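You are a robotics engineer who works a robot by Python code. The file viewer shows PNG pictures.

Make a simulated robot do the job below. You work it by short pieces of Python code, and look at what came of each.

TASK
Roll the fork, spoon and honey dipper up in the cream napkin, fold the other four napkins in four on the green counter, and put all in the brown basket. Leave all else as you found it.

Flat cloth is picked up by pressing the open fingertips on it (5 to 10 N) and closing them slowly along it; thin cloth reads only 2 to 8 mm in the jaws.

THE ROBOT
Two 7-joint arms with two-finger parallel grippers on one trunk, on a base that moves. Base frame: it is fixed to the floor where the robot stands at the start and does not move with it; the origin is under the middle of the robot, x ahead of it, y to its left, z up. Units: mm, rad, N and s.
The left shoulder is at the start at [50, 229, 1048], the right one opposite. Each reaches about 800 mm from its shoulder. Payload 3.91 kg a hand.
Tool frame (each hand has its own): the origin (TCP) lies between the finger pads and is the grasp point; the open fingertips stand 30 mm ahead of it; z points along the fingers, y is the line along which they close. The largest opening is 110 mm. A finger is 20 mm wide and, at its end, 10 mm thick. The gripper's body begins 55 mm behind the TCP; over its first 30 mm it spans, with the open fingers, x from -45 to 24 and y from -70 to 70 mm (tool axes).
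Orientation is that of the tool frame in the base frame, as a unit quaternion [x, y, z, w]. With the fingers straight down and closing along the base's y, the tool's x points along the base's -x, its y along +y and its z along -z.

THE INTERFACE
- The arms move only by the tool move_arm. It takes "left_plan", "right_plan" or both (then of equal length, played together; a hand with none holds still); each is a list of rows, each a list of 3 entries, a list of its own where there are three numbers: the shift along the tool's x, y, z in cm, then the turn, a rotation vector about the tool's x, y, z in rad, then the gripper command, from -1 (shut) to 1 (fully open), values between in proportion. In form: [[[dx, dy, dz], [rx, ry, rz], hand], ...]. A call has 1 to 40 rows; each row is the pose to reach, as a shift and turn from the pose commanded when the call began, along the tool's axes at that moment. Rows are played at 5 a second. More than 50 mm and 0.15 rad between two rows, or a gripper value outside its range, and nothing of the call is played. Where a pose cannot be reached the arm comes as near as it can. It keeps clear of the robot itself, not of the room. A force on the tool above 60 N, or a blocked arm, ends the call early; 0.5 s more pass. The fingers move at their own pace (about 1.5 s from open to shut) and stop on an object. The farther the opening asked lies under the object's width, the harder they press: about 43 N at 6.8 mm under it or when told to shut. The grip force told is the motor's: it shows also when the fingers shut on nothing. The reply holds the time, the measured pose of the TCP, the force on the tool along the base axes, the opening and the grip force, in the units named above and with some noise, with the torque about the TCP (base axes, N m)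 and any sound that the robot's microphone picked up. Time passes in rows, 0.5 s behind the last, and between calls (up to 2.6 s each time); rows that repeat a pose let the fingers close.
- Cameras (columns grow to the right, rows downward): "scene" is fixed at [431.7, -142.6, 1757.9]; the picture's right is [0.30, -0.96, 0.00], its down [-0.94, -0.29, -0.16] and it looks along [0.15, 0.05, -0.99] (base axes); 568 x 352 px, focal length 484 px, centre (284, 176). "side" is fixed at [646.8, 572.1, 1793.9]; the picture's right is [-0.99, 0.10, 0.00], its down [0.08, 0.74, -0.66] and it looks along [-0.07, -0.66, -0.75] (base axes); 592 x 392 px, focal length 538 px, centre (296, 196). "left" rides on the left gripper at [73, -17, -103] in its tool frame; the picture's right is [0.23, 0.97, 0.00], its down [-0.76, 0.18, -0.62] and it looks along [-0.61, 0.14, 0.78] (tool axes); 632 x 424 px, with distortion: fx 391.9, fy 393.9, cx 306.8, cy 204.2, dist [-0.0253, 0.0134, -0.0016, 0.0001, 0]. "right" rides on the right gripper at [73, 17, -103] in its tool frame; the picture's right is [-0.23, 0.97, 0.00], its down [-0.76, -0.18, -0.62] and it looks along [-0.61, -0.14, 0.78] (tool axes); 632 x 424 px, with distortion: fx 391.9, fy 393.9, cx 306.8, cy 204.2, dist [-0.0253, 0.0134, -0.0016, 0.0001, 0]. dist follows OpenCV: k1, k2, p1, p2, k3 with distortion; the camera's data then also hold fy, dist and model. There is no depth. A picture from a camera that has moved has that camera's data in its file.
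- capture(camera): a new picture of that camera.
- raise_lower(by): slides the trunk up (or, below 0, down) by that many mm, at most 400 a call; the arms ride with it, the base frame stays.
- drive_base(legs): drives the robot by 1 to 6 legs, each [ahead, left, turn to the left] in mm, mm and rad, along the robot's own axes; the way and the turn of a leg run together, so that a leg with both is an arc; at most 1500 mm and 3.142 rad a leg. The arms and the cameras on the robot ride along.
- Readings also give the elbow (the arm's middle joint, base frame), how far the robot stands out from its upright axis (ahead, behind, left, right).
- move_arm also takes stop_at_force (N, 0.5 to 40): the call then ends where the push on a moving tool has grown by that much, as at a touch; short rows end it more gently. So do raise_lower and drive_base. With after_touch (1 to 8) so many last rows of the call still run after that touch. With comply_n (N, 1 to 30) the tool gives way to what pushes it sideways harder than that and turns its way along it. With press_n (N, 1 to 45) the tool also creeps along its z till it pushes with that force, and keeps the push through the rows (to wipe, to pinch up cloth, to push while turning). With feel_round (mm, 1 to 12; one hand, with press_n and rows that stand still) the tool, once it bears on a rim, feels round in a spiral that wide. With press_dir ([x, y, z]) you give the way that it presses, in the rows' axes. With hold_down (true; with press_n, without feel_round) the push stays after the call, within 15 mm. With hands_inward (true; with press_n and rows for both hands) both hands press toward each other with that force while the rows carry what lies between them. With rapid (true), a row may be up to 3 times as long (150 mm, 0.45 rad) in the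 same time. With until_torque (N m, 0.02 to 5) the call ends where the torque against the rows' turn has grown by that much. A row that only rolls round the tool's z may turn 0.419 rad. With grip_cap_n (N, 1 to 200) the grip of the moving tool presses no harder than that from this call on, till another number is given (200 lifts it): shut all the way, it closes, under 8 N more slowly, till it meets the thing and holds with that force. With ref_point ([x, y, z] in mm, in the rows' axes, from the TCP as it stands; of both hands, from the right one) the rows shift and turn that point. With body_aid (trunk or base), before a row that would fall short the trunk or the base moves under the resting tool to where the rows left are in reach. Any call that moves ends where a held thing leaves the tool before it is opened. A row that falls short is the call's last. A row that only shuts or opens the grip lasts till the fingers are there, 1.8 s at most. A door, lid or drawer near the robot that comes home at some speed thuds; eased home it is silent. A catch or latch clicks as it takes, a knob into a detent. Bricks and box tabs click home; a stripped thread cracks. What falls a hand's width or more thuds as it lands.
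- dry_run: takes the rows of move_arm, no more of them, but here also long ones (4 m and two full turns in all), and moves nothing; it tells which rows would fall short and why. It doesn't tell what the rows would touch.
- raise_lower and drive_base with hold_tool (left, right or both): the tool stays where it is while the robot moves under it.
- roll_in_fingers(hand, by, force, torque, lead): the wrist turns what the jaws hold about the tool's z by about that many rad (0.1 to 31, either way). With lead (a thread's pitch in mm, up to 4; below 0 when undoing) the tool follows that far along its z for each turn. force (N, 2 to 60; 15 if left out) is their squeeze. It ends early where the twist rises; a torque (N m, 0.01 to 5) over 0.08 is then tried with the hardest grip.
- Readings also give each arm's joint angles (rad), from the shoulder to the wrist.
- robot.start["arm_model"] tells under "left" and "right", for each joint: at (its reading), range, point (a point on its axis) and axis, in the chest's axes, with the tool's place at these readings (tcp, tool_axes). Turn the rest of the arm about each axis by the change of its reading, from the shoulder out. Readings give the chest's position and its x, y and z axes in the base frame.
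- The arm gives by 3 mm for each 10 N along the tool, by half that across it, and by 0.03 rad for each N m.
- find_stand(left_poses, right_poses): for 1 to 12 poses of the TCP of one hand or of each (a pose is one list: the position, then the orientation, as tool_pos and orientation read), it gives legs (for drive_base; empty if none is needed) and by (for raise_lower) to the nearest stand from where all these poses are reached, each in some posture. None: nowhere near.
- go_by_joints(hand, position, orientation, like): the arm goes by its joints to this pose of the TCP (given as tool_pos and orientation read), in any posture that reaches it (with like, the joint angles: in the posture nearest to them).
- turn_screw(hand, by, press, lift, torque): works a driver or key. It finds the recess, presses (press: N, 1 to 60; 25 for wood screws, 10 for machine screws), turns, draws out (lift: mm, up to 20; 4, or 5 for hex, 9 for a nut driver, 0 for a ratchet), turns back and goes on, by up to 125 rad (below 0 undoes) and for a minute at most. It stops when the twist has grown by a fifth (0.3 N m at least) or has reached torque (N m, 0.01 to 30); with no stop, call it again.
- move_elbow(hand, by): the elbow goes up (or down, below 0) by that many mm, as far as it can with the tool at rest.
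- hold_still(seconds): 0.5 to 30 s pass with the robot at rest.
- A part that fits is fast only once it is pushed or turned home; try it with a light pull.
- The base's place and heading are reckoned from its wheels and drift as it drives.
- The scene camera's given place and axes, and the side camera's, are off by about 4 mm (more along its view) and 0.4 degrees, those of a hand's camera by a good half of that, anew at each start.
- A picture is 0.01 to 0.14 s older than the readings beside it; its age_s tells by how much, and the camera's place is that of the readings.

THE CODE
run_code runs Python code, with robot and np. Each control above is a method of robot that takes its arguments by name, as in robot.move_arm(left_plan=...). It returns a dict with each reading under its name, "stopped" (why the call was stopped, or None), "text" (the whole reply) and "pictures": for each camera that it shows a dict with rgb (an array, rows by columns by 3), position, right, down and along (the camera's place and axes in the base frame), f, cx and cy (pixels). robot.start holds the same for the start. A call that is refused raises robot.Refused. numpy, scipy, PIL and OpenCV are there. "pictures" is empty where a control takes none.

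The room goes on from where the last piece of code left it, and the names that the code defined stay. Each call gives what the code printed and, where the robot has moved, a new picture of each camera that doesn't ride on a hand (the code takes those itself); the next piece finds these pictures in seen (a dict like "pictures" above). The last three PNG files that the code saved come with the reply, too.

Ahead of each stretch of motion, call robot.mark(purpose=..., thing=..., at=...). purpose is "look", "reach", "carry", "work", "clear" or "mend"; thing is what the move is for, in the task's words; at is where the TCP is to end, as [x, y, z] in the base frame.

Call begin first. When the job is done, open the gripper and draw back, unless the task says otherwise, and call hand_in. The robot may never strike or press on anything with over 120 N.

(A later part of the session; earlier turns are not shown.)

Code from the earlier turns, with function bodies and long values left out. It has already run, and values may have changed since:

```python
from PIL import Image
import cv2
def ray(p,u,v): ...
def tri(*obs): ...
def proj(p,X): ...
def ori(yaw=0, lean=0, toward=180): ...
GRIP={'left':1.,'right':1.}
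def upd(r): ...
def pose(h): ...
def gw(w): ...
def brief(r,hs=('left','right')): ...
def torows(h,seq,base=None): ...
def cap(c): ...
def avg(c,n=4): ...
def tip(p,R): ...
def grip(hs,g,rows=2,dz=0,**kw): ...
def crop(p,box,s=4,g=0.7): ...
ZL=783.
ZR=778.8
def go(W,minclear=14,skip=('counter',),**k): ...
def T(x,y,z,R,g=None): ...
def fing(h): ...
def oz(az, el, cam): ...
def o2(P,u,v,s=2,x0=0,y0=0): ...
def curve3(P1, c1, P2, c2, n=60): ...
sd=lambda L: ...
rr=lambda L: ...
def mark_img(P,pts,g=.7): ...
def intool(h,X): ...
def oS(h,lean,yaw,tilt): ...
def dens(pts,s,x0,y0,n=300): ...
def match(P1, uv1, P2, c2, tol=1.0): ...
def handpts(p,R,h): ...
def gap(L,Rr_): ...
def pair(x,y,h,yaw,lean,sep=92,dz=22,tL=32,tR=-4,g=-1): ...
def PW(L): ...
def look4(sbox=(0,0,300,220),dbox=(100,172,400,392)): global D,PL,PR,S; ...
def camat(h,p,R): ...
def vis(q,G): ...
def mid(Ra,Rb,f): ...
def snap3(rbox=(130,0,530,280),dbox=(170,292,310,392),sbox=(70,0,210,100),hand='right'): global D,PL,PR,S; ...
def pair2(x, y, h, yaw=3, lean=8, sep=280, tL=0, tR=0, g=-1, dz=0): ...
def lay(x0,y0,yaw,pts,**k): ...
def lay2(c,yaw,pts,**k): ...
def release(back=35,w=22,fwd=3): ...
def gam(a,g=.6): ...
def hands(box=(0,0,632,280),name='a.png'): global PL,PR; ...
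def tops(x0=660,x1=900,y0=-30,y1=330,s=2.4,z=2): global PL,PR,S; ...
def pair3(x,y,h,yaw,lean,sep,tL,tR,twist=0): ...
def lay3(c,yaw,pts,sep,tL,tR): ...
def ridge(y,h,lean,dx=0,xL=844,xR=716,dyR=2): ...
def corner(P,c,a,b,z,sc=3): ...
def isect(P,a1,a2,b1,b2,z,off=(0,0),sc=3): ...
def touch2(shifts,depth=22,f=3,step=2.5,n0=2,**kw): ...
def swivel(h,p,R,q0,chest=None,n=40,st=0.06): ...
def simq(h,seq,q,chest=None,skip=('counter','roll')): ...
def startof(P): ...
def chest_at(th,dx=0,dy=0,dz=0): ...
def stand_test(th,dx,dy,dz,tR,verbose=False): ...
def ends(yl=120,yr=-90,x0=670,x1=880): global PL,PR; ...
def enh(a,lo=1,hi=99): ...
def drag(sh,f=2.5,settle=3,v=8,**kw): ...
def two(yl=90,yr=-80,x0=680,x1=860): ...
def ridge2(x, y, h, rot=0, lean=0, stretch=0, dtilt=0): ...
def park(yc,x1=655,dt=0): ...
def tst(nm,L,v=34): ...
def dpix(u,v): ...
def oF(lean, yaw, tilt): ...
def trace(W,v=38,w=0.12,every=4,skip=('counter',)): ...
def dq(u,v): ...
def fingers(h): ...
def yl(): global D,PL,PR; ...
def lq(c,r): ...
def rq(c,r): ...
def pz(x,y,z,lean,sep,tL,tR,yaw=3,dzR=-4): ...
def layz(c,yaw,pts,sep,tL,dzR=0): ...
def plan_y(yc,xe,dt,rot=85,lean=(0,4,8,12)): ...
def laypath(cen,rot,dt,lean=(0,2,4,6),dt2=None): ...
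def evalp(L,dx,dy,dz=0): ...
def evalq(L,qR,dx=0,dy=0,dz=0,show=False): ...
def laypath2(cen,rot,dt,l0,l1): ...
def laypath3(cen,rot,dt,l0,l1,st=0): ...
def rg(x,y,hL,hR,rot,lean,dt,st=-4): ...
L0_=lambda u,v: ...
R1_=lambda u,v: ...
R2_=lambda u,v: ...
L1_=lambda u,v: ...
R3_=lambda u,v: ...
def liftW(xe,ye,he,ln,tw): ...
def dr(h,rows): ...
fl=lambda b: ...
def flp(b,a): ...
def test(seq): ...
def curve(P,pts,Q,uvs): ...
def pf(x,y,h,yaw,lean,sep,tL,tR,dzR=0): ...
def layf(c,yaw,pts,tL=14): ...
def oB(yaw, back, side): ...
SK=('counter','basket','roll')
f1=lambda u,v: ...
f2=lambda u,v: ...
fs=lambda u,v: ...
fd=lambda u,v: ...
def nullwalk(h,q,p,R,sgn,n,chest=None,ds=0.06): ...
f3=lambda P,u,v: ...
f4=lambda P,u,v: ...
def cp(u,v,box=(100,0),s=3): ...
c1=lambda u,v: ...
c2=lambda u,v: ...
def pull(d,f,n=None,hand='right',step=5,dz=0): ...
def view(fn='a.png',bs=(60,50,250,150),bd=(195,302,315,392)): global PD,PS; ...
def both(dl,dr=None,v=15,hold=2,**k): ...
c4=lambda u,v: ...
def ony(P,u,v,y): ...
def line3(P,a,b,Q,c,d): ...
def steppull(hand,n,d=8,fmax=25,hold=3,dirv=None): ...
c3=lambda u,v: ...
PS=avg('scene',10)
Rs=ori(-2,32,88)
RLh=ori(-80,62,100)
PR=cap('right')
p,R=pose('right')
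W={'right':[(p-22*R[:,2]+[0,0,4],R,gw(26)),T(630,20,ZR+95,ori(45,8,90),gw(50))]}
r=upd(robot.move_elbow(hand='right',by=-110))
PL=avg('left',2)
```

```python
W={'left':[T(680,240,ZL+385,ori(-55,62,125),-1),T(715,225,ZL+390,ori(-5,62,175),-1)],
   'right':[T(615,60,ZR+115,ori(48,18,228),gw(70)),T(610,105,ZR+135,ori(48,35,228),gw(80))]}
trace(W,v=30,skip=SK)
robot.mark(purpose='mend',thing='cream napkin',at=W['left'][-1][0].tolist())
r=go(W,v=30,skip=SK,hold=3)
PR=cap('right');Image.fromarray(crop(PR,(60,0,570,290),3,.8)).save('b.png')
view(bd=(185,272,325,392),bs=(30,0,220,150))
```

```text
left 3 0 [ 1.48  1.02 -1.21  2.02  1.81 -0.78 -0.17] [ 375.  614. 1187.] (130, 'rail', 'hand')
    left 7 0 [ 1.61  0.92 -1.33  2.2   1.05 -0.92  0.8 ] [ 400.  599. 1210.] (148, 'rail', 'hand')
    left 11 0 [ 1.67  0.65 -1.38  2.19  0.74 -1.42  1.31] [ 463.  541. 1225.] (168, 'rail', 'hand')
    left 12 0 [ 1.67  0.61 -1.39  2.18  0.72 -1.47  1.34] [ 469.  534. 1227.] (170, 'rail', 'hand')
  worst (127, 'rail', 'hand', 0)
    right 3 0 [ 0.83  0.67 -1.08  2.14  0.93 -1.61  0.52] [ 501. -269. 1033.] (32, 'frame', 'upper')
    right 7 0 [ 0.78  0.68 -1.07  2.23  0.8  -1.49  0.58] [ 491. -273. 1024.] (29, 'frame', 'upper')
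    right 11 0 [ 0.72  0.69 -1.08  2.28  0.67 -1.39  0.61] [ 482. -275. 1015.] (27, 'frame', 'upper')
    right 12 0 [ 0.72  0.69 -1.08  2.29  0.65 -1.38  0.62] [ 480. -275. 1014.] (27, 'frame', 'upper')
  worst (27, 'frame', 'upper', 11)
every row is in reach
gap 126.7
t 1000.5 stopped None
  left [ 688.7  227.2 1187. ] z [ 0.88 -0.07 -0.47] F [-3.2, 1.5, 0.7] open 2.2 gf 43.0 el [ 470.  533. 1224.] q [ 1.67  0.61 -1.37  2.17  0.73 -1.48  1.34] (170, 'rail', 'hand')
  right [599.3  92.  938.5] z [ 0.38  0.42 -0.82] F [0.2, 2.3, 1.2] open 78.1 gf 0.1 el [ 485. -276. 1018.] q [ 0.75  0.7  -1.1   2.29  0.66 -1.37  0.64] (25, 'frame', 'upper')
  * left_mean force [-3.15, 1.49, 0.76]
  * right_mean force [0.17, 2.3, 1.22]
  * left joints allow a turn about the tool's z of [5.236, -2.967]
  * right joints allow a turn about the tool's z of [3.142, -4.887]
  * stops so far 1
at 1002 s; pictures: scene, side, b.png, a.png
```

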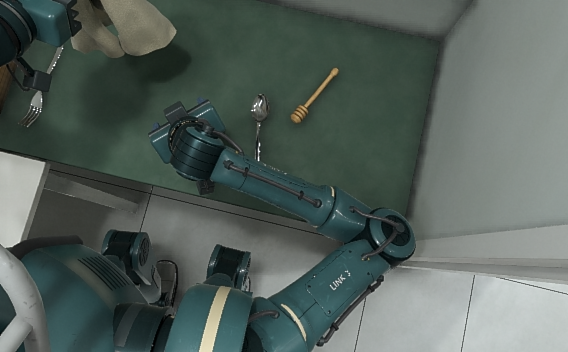

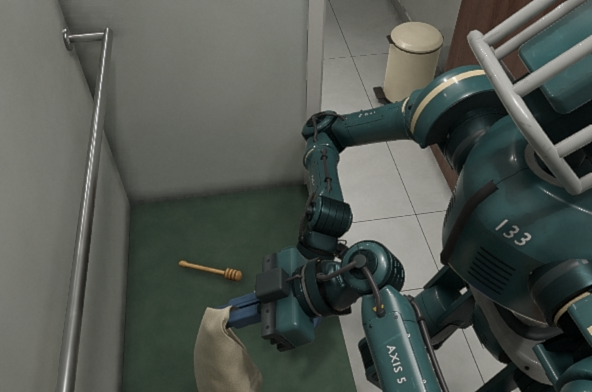

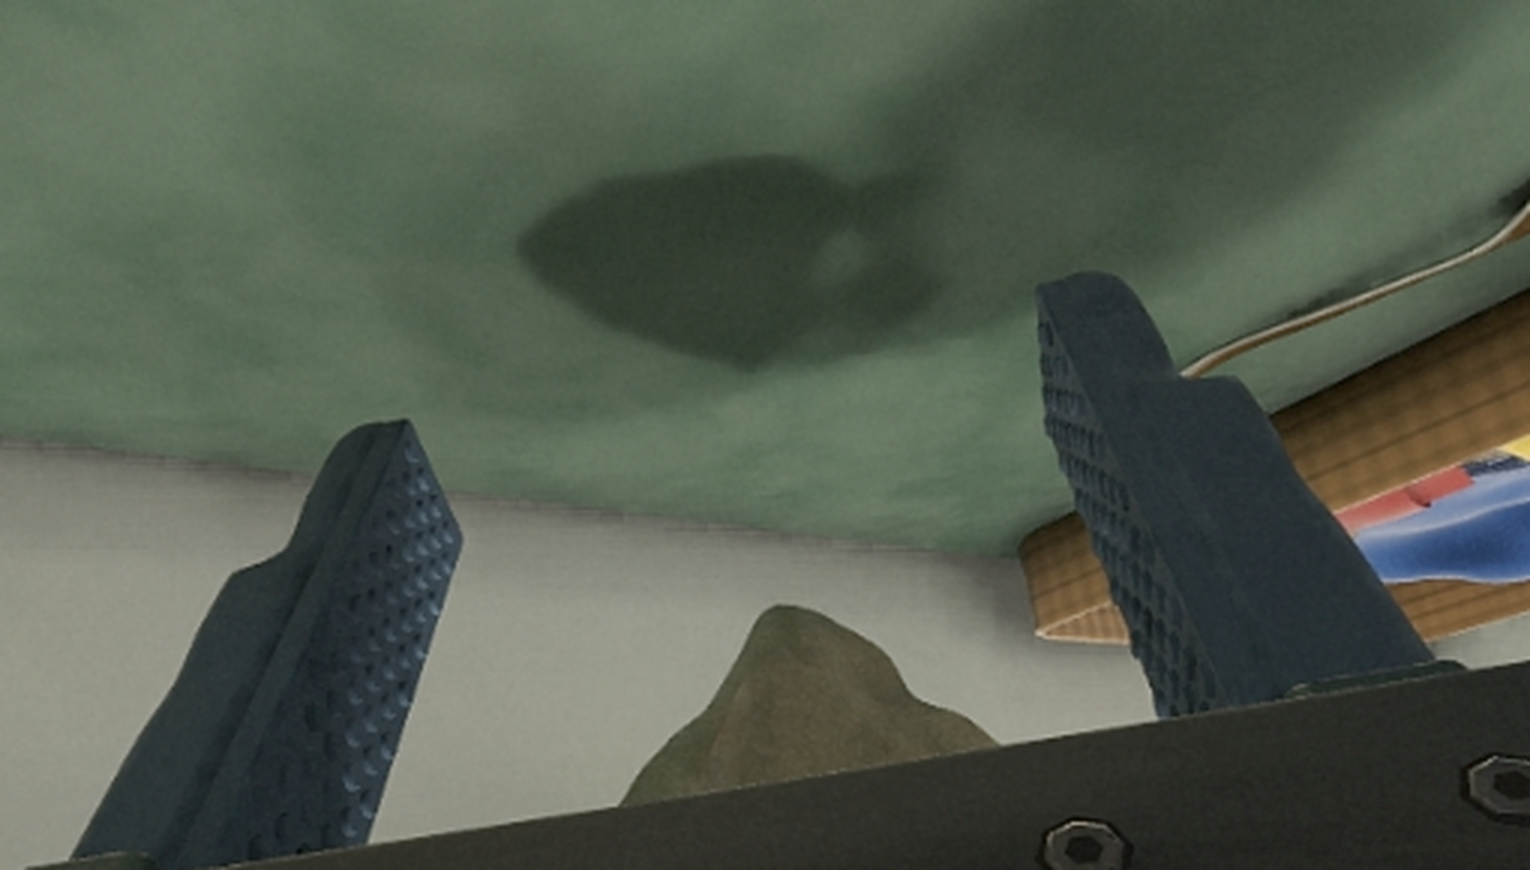

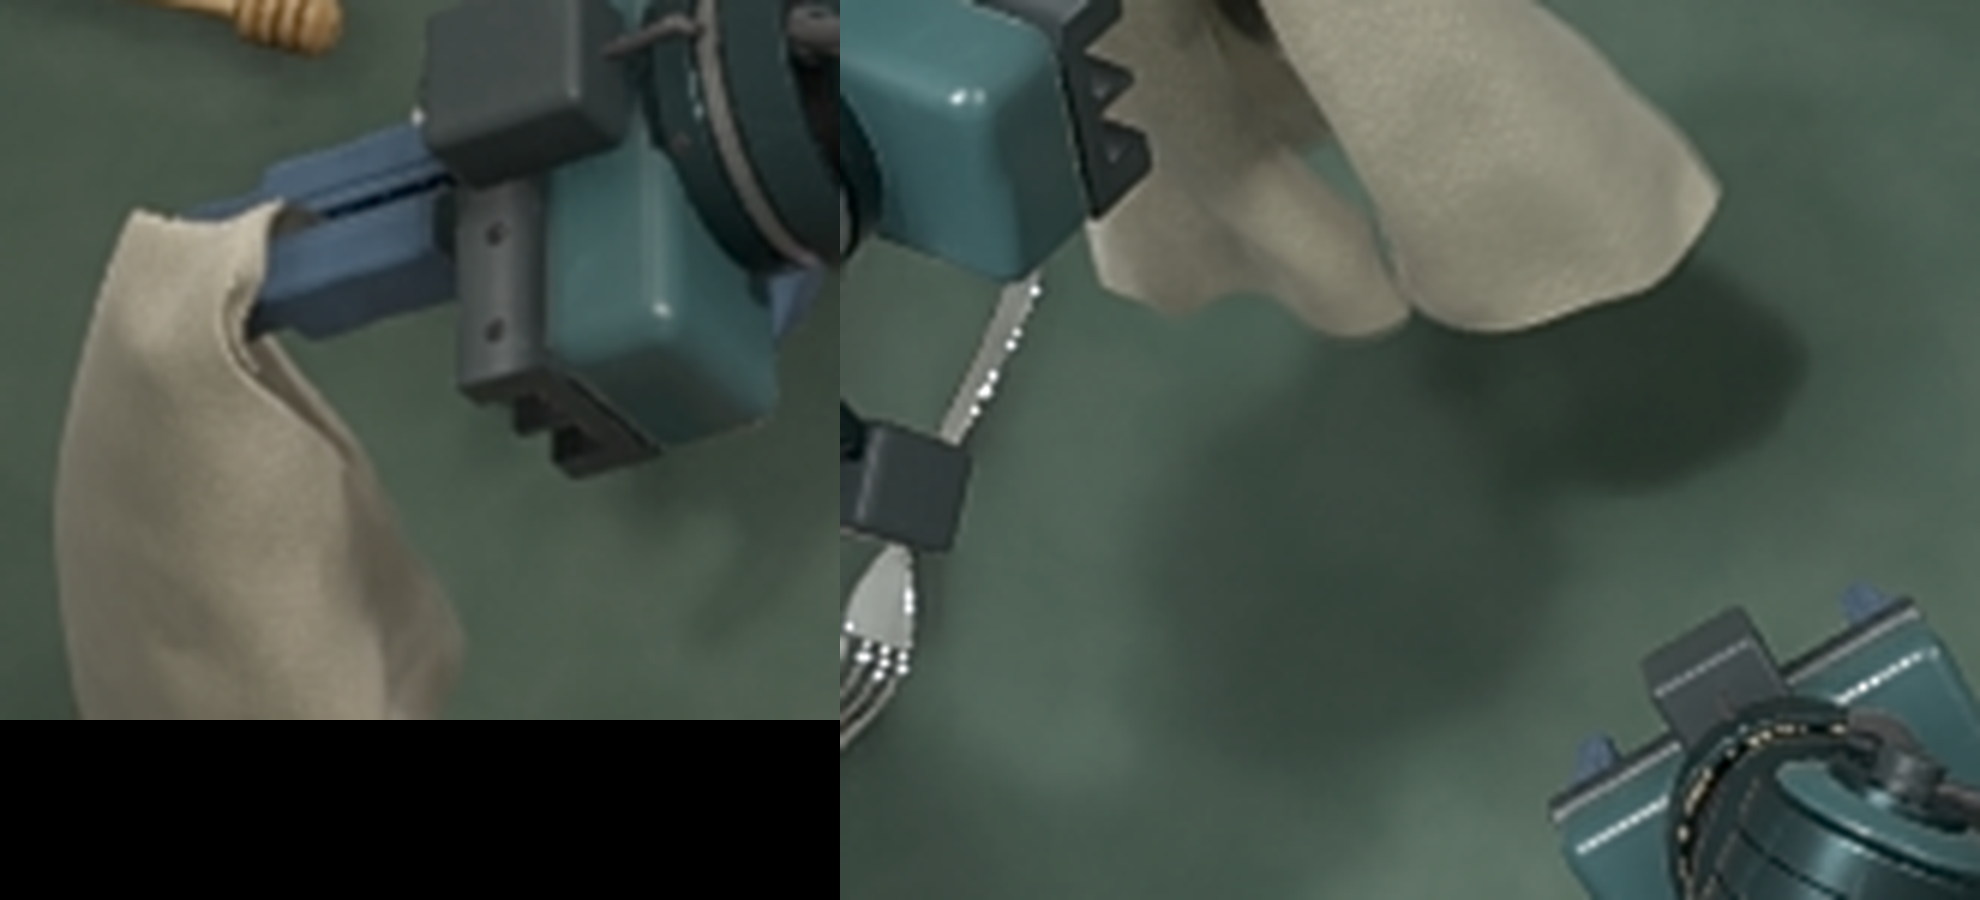

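```python
W={'left':[T(735,235,ZL+365,ori(-5,62,175),-1)],
   'right':[T(650,150,ZR+175,ori(42,58,222),gw(100))]}
trace(W,v=30,skip=SK)
robot.mark(purpose='reach',thing='cream napkin',at=W['right'][-1][0].tolist())
r=go(W,v=25,skip=SK,hold=3)
PR=cap('right');Image.fromarray(crop(PR,(60,0,570,290),3,.8)).save('b.png')
view(bd=(185,272,325,392),bs=(30,0,220,150))
```

```text
left 3 0 [ 1.62  0.64 -1.41  2.14  0.66 -1.4   1.32] [ 467.  539. 1209.] (157, 'rail', 'hand')
    left 4 0 [ 1.61  0.64 -1.41  2.14  0.66 -1.4   1.32] [ 466.  540. 1208.] (155, 'rail', 'hand')
  worst (155, 'rail', 'hand', 4)
    right 3 0 [ 0.64  0.64 -1.08  2.28  0.26 -1.15  0.77] [ 469. -263.  991.] (40, 'frame', 'upper')
    right 4 0 [ 0.62  0.62 -1.08  2.28  0.21 -1.13  0.78] [ 467. -260.  987.] (43, 'frame', 'upper')
  worst (27, 'frame', 'upper', 0)
every row is in reach
gap 90.0
t 1004.4 stopped None
  left [ 708.1  236.8 1161.8] z [ 0.88 -0.08 -0.47] F [-3.1, 1.4, 0.9] open 2.2 gf 42.8 el [ 467.  539. 1208.] q [ 1.6   0.64 -1.41  2.14  0.65 -1.4   1.32] (156, 'rail', 'hand')
  right [630.7 133.4 970.1] z [ 0.63  0.57 -0.53] F [0.2, 3.4, 0.9] open 101.1 gf 0.1 el [ 466. -260.  989.] q [ 0.62  0.62 -1.09  2.28  0.2  -1.13  0.79] (43, 'frame', 'upper')
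  * left_mean force [-3.16, 1.48, 0.89]
  * right_mean force [0.37, 3.36, 1.0]
  * left joints allow a turn about the tool's z of [5.236, -2.967]
  * right joints allow a turn about the tool's z of [2.269, -5.236]
  * stops so far 1
at 1005 s; pictures: scene, side, b.png, a.png
```

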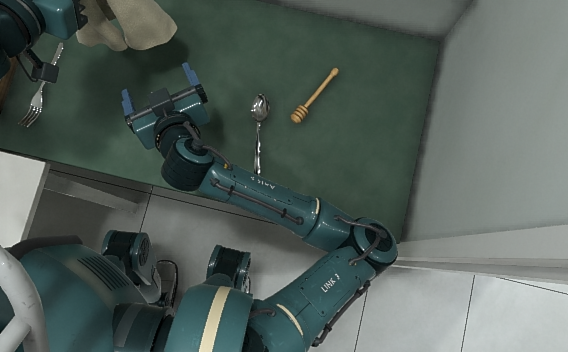

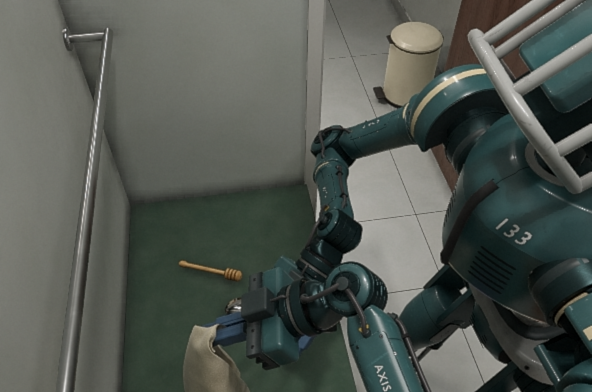

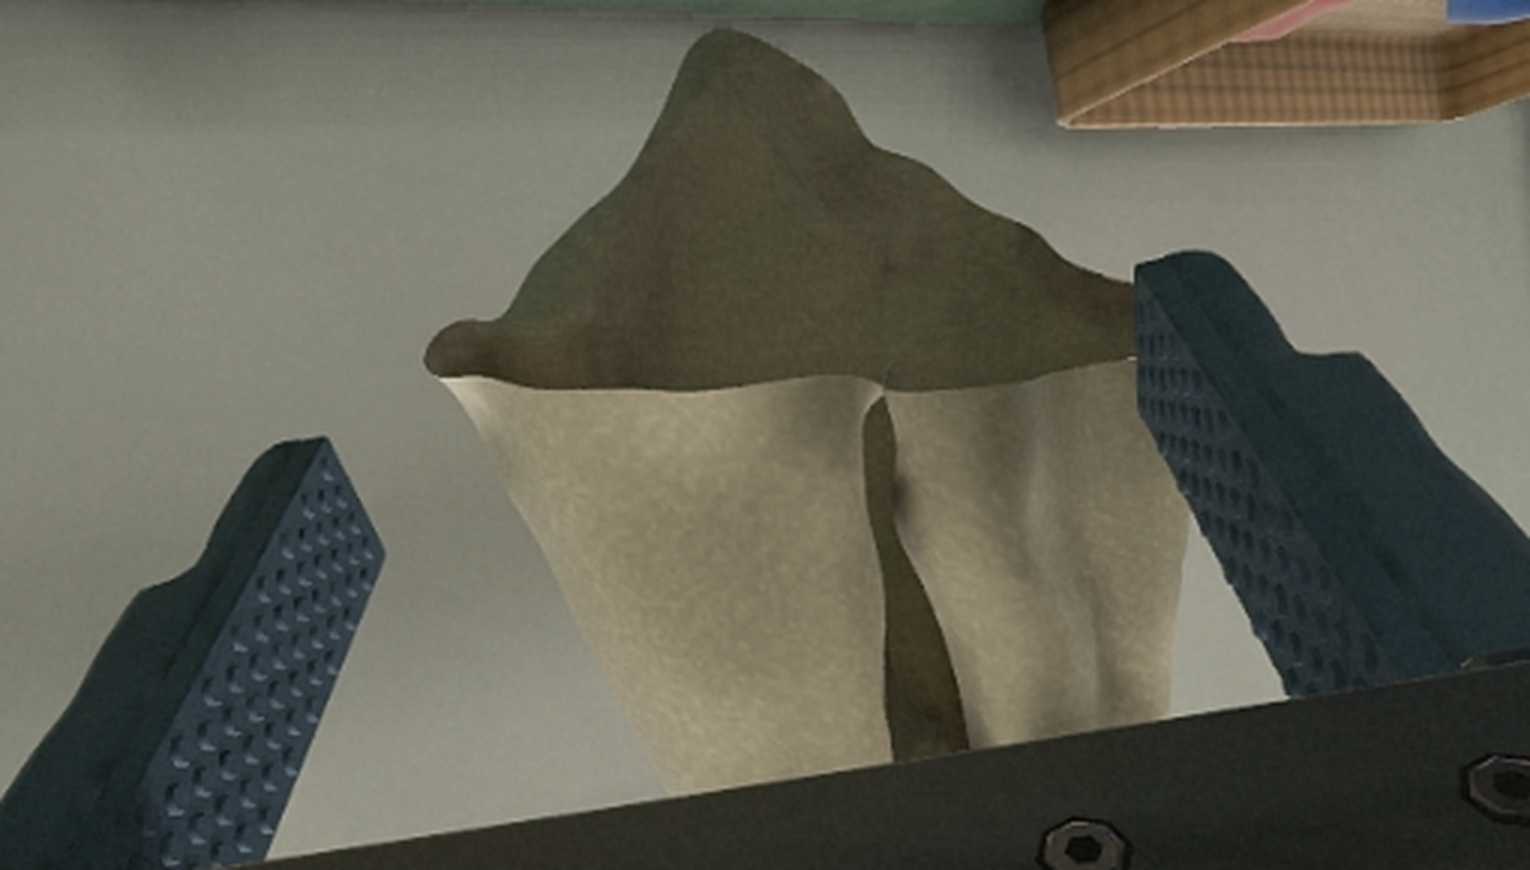

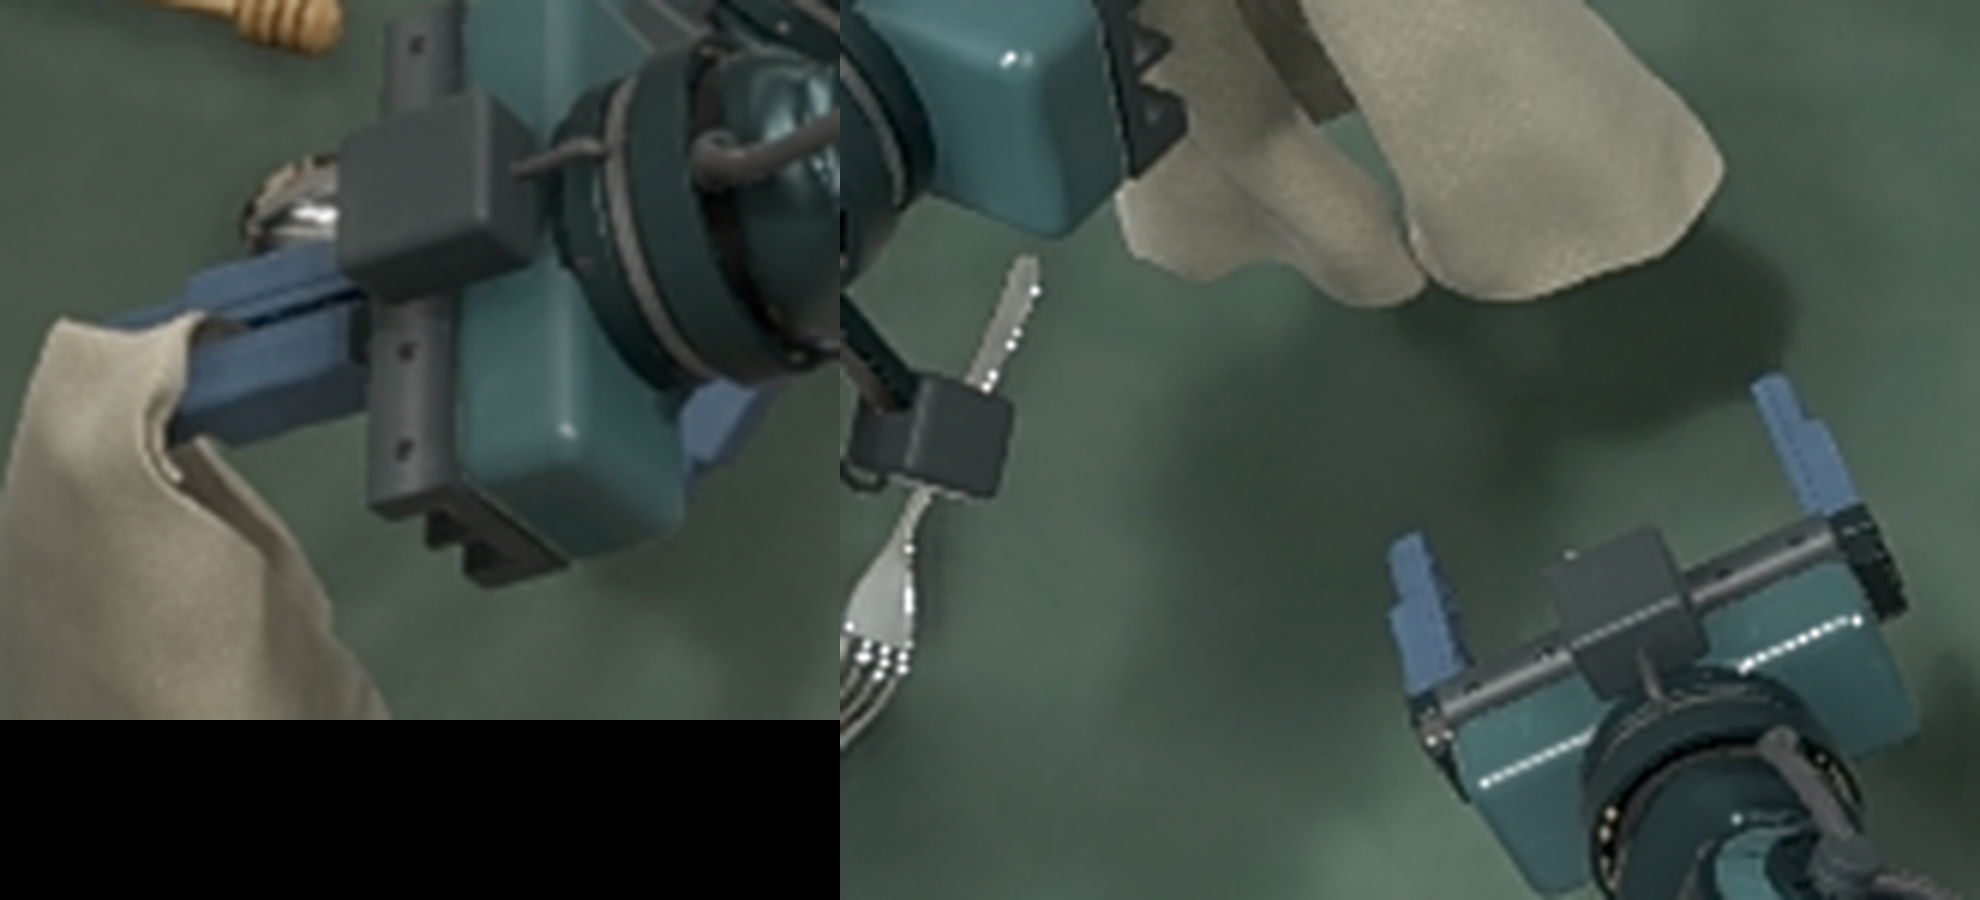

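```python
cR=lambda u,v:(60+u/3,v/3);cS=lambda u,v:(30+(u-840)/6,v/6)
print('corner',tri((PR,*cR(885,390)),(PS,*cS(1425,275))))
print('fold -y',tri((PR,*cR(428,362)),(PS,*cS(1722,165))))
print('fold +y',tri((PR,*cR(1140,358)),(PS,*cS(1135,250))))
# slit edges: intersect right-camera rays with scene-edge planes
def onplane(P,uv,Q,a,b):
    o,d=ray(P,*uv);o2,d1=ray(Q,*a);n=np.cross(d1,ray(Q,*b)[1]);return o+d*((o2-o)@n)/(d@n)
for uv in [(865,430),(880,560),(886,660),(892,755)]: print('hemA',onplane(PR,cR(*uv),PS,cS(1400,200),cS(1305,10)).round())
for uv in [(897,470),(903,540),(945,640),(968,745)]: print('hemB',onplane(PR,cR(*uv),PS,cS(1395,215),cS(1240,15)).round())
PRa=PR
Image.fromarray(np.hstack([crop(PR,(300,90,420,210),8,.8),crop(PS,(85,0,165,60),12,.8)[:960] if False else cv2.resize(crop(PS,(90,0,160,70),13,.8),(960,960))])).save('a.png')
```

```text
corner (array([699.1, 226.1, 948.7]), [4.5, 4.5])
fold -y (array([766. , 161.2, 924. ]), [5.2, 5.2])
fold +y (array([687.1, 305.1, 951. ]), [12.4, 12.4])
hemA [584. 112. 959.]
hemA [587. 114. 968.]
hemA [586. 112. 975.]
hemA [584. 110. 981.]
hemB [684. 206. 964.]
hemB [681. 201. 976.]
hemB [691. 217. 998.]
hemB [ 693.  219. 1019.]
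at 1005 s; pictures: a.png
```

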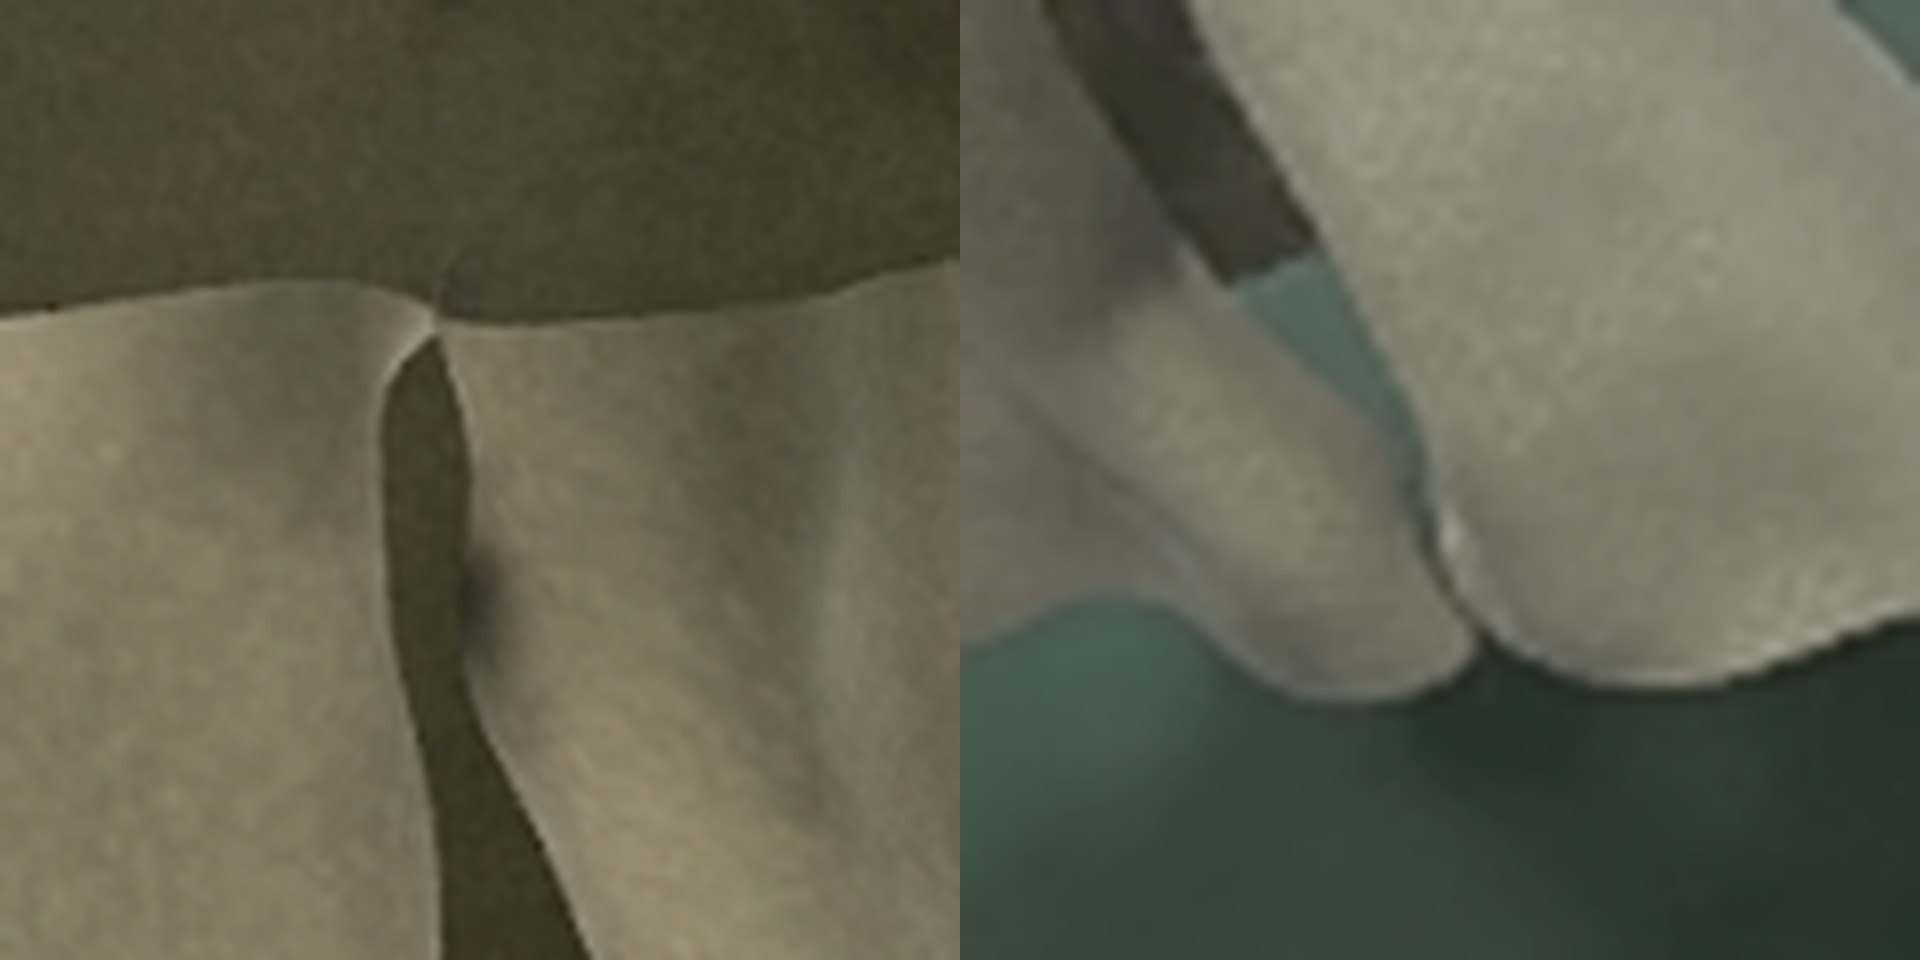

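```python
RR=ori(10,68,190);zz=RR[:,2]
tg=np.array([727,205,958.])
W={'right':[T(*(tg-62*zz),RR,gw(50))]}
trace({'right':W['right']+[T(*tg,RR,gw(50))]},v=25,skip=SK);print(gap((*pose('left'),-1),T(*tg,RR,gw(50))),gap((*pose('left'),-1),W['right'][0]))
robot.mark(purpose='reach',thing='cream napkin',at=tip(tg,RR).tolist())
r=go(W,v=25,skip=SK,hold=1)
PR=cap('right');Image.fromarray(crop(PR,(160,0,490,280),4,.8)).save('b.png')
```

```text
right 3 0 [ 0.59  0.25 -1.17  2.15 -0.31 -1.52  0.99] [ 468. -151.  946.] (151, 'frame', 'upper')
    right 7 0 [ 0.62  0.13 -1.16  1.87 -0.44 -1.48  1.12] [ 475. -113.  949.] (189, 'frame', 'upper')
    right 8 0 [ 0.63  0.13 -1.15  1.83 -0.44 -1.44  1.12] [ 477. -113.  950.] (189, 'frame', 'upper')
  worst (59, 'frame', 'upper', 0)
every row is in reach
51.8 52.5
t 1006.8 stopped None
  right [642.6 189.8 992.1] z [ 0.91  0.16 -0.37] F [0.7, 3.1, -0.3] open 50.5 gf 0.0 el [ 460. -114.  939.] q [ 0.56  0.13 -1.19  2.03 -0.51 -1.61  1.07] (136, 'roll', 'upper')
  * right joints allow a turn about the tool's z of [1.222, -5.585]
  * stops so far 1
at 1007 s; pictures: scene, side, b.png
```

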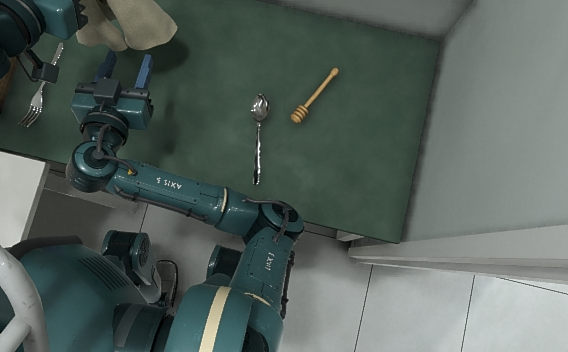

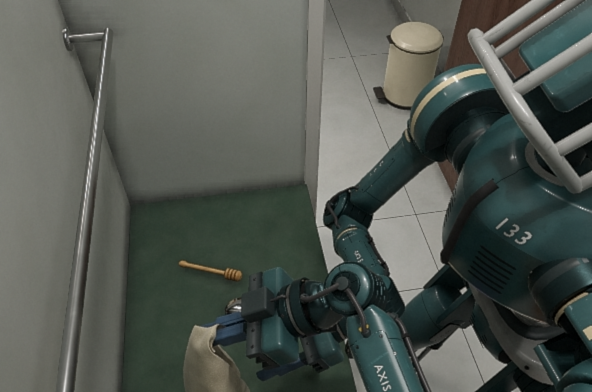

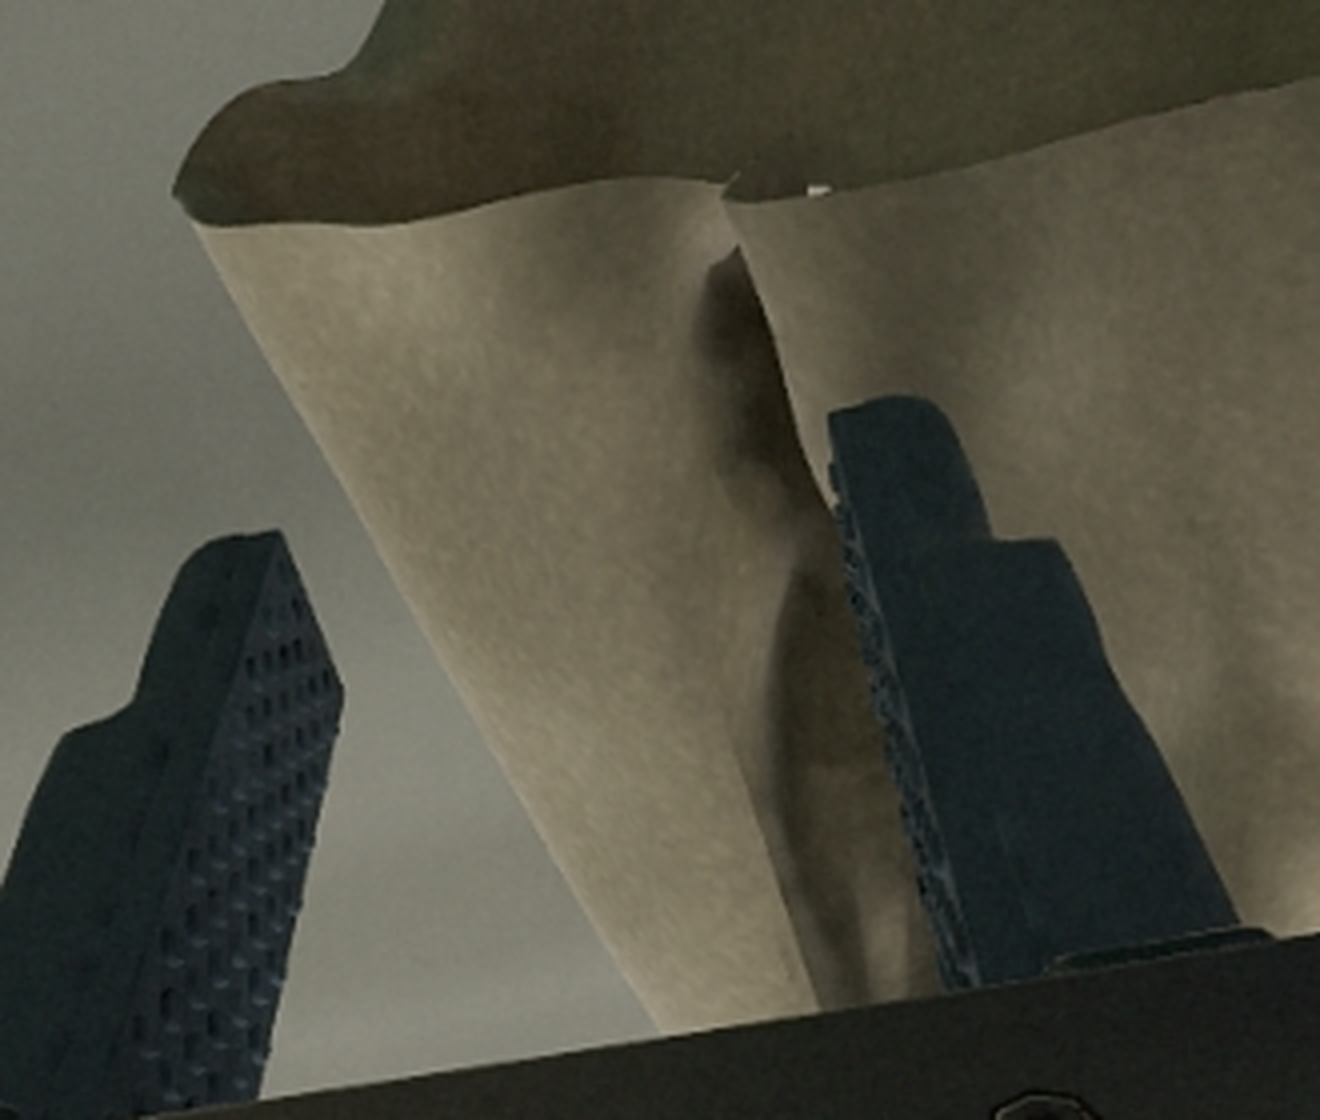

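```python
c4b=lambda u,v:(160+u/4,v/4)
C,e=tri((PRa,*cR(886,392)),(PR,*c4b(722,195)));print(C,e)
print(tri((PRa,*cR(428,362)),(PR,*c4b(174,192))))
# profile of the lower hems through epipolar matching
def match(P,uv,Q,pts):
    o,d=ray(P,*uv);best=None
    pts=np.array(pts,float);ts=np.linspace(0,len(pts)-1,400);cur=np.stack([np.interp(ts,range(len(pts)),pts[:,k]) for k in(0,1)],1)
    for c in cur:
        x,e=tri((P,*uv),(Q,*c))
        if best is None or e[0]<best[1]:best=(x,e[0])
    return best
edgeB=[c4b(*x) for x in[(722,195),(760,300),(800,450),(835,510)]]
for uv in [(895,440),(897,480),(900,525)]: print('edgeB',match(PRa,cR(*uv),PR,edgeB))
RR2=ori(58,64,238);print(RR2[:,2],RR2[:,1])
```

```text
[696.7 218.  948.6] [0.3, 0.3]
(array([759.3, 153. , 925.6]), [1.3, 1.3])
edgeB (array([699.1, 220.2, 958.2]), 0.0)
edgeB (array([702.1, 221.7, 966. ]), 0.0)
edgeB (array([705.2, 223.1, 975. ]), 0.0)
[ 0.47628828  0.76222058 -0.43837115] [-0.8480481   0.52991926 -0.        ]
at 1007 s; pictures: none, as the robot has not moved
```

```python
zz=RR2[:,2];tg=np.array([701,242,957.])
W={'right':[T(*(tg-58*zz),RR2,gw(40))]}
trace({'right':W['right']+[T(*tg,RR2,gw(40))]},v=25,skip=SK)
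robot.mark(purpose='reach',thing='cream napkin',at=tip(tg,RR2).tolist())
r=go(W,v=25,skip=SK,hold=1)
PRb=PR;PR=cap('right');im=crop(PR,(160,0,490,280),4,.8).copy()
for s in(-1,1):
    for k in (0,12,24,36):
        u=proj(PR,tg-zz*k+RR2[:,1]*20*s)[0];cv2.circle(im,(int((u[0]-160)*4),int(u[1]*4)),5,(255,0,0),-1)
Image.fromarray(im).save('b.png')
```

```text
right 3 0 [ 0.62  0.41 -1.12  2.19 -0.1  -1.25  0.9 ] [ 476. -197.  964.] (105, 'frame', 'upper')
    right 7 0 [ 0.83  0.64 -1.17  2.1   0.5  -0.76  0.58] [ 505. -258. 1027.] (43, 'frame', 'upper')
    right 10 0 [ 0.85  0.48 -1.2   1.89  0.47 -0.71  0.55] [ 519. -213. 1014.] (86, 'part', 'upper')
  worst (43, 'frame', 'upper', 7)
every row is in reach
t 1009.0 stopped None
  right [659.4 175.2 996. ] z [ 0.47  0.76 -0.44] F [0.1, 3.6, 1.2] open 41.5 gf 0.0 el [ 503. -259. 1026.] q [ 0.83  0.64 -1.16  2.1   0.51 -0.76  0.56] (42, 'frame', 'upper')
  * right joints allow a turn about the tool's z of [2.967, -5.411]
  * stops so far 1
at 1009 s; pictures: scene, side, b.png
```

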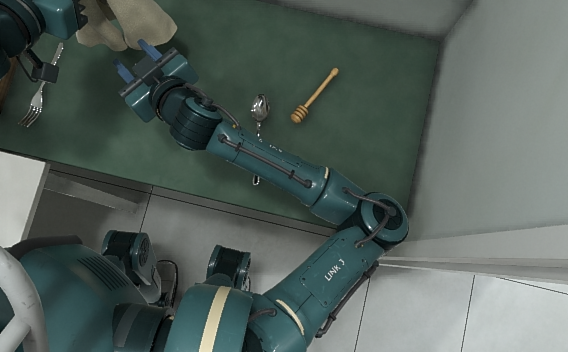

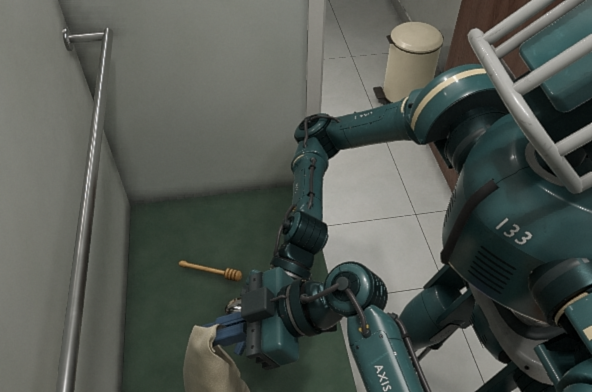

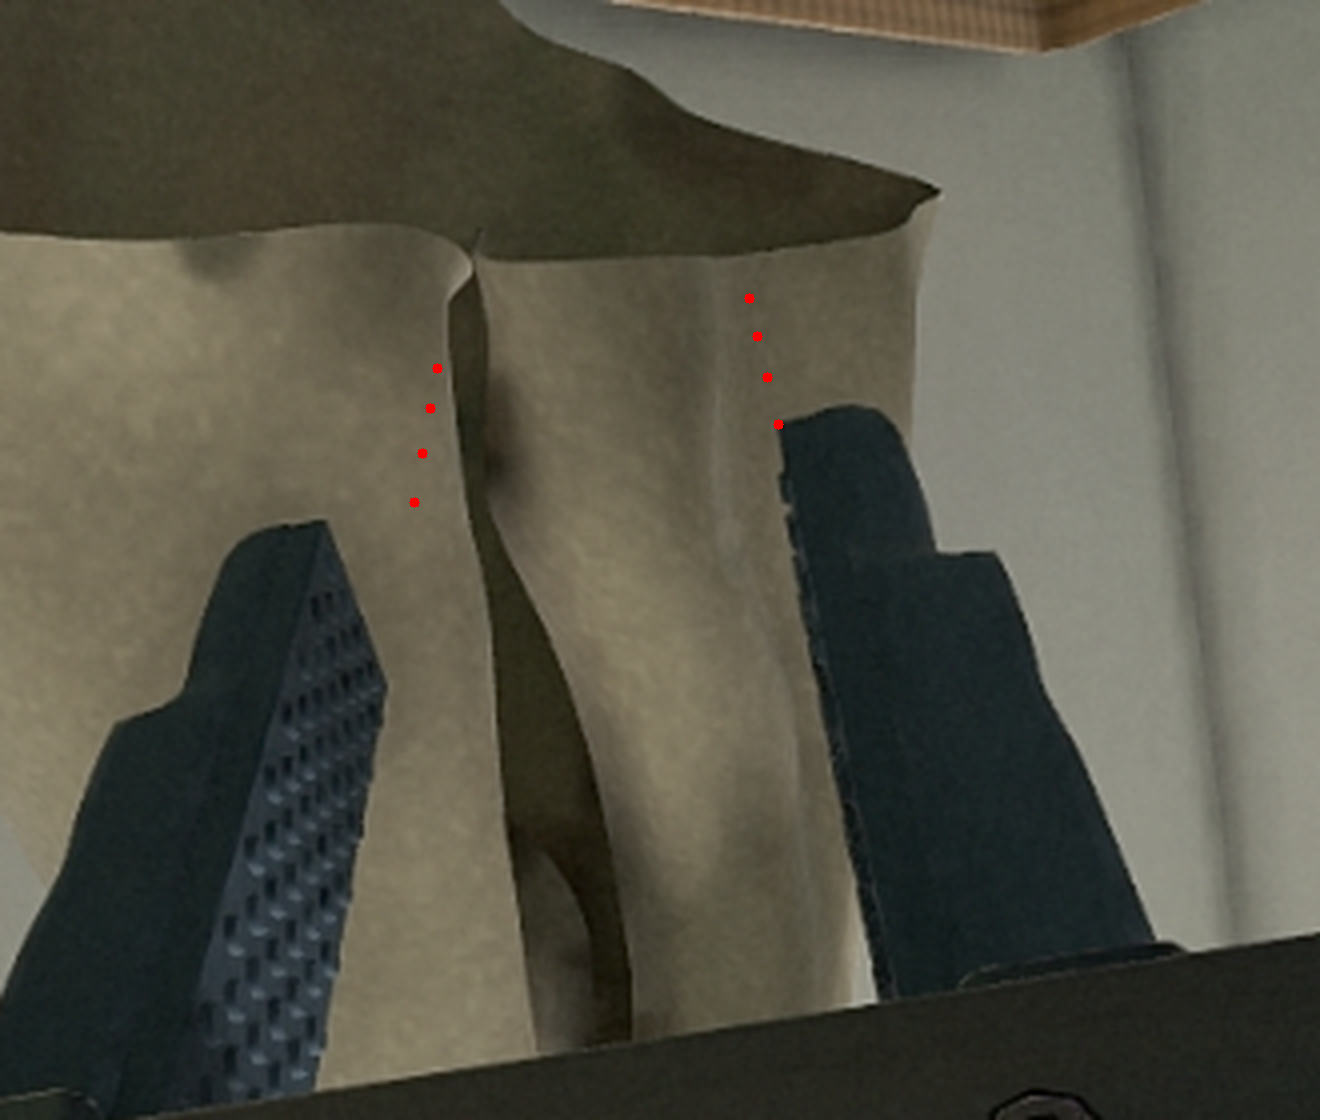

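```python
tg=tg+RR2[:,1]*6.5+[0,0,1]
W={'right':[T(*(tg-30*zz),RR2,gw(40)),T(*(tg+2*zz),RR2,gw(40))]}
r=go(W,v=14,skip=SK,quiet=True)
P1=cap('right')
seq=[(*pose('right'),gw(w)) for w in (30,20,12)]+[(*pose('right'),-1)]*3
r=upd(robot.move_arm(right_plan=torows('right',seq),grip_cap_n=200));GRIP['right']=-1;brief(r,['right'])
P2=cap('right')
Image.fromarray(np.hstack([crop(P1,(160,0,490,280),3,.8),crop(P2,(160,0,490,280),3,.8)])).save('a.png')
```

```text
t 1022.0 stopped None
  right [682.3 224.1 969.8] z [ 0.48  0.76 -0.43] F [0.4, 3.4, 1.5] open 8.7 gf 31.1 el [ 518. -209. 1011.] q [ 0.84  0.47 -1.21  1.9   0.44 -0.72  0.57] (91, 'frame', 'upper')
  * left_mean force [-3.24, 1.42, 0.83]
  * right_mean force [0.2, 3.35, 1.32]
  * right joints allow a turn about the tool's z of [2.443, -5.585]
  * stops so far 1
at 1022 s; pictures: scene, side, a.png
```

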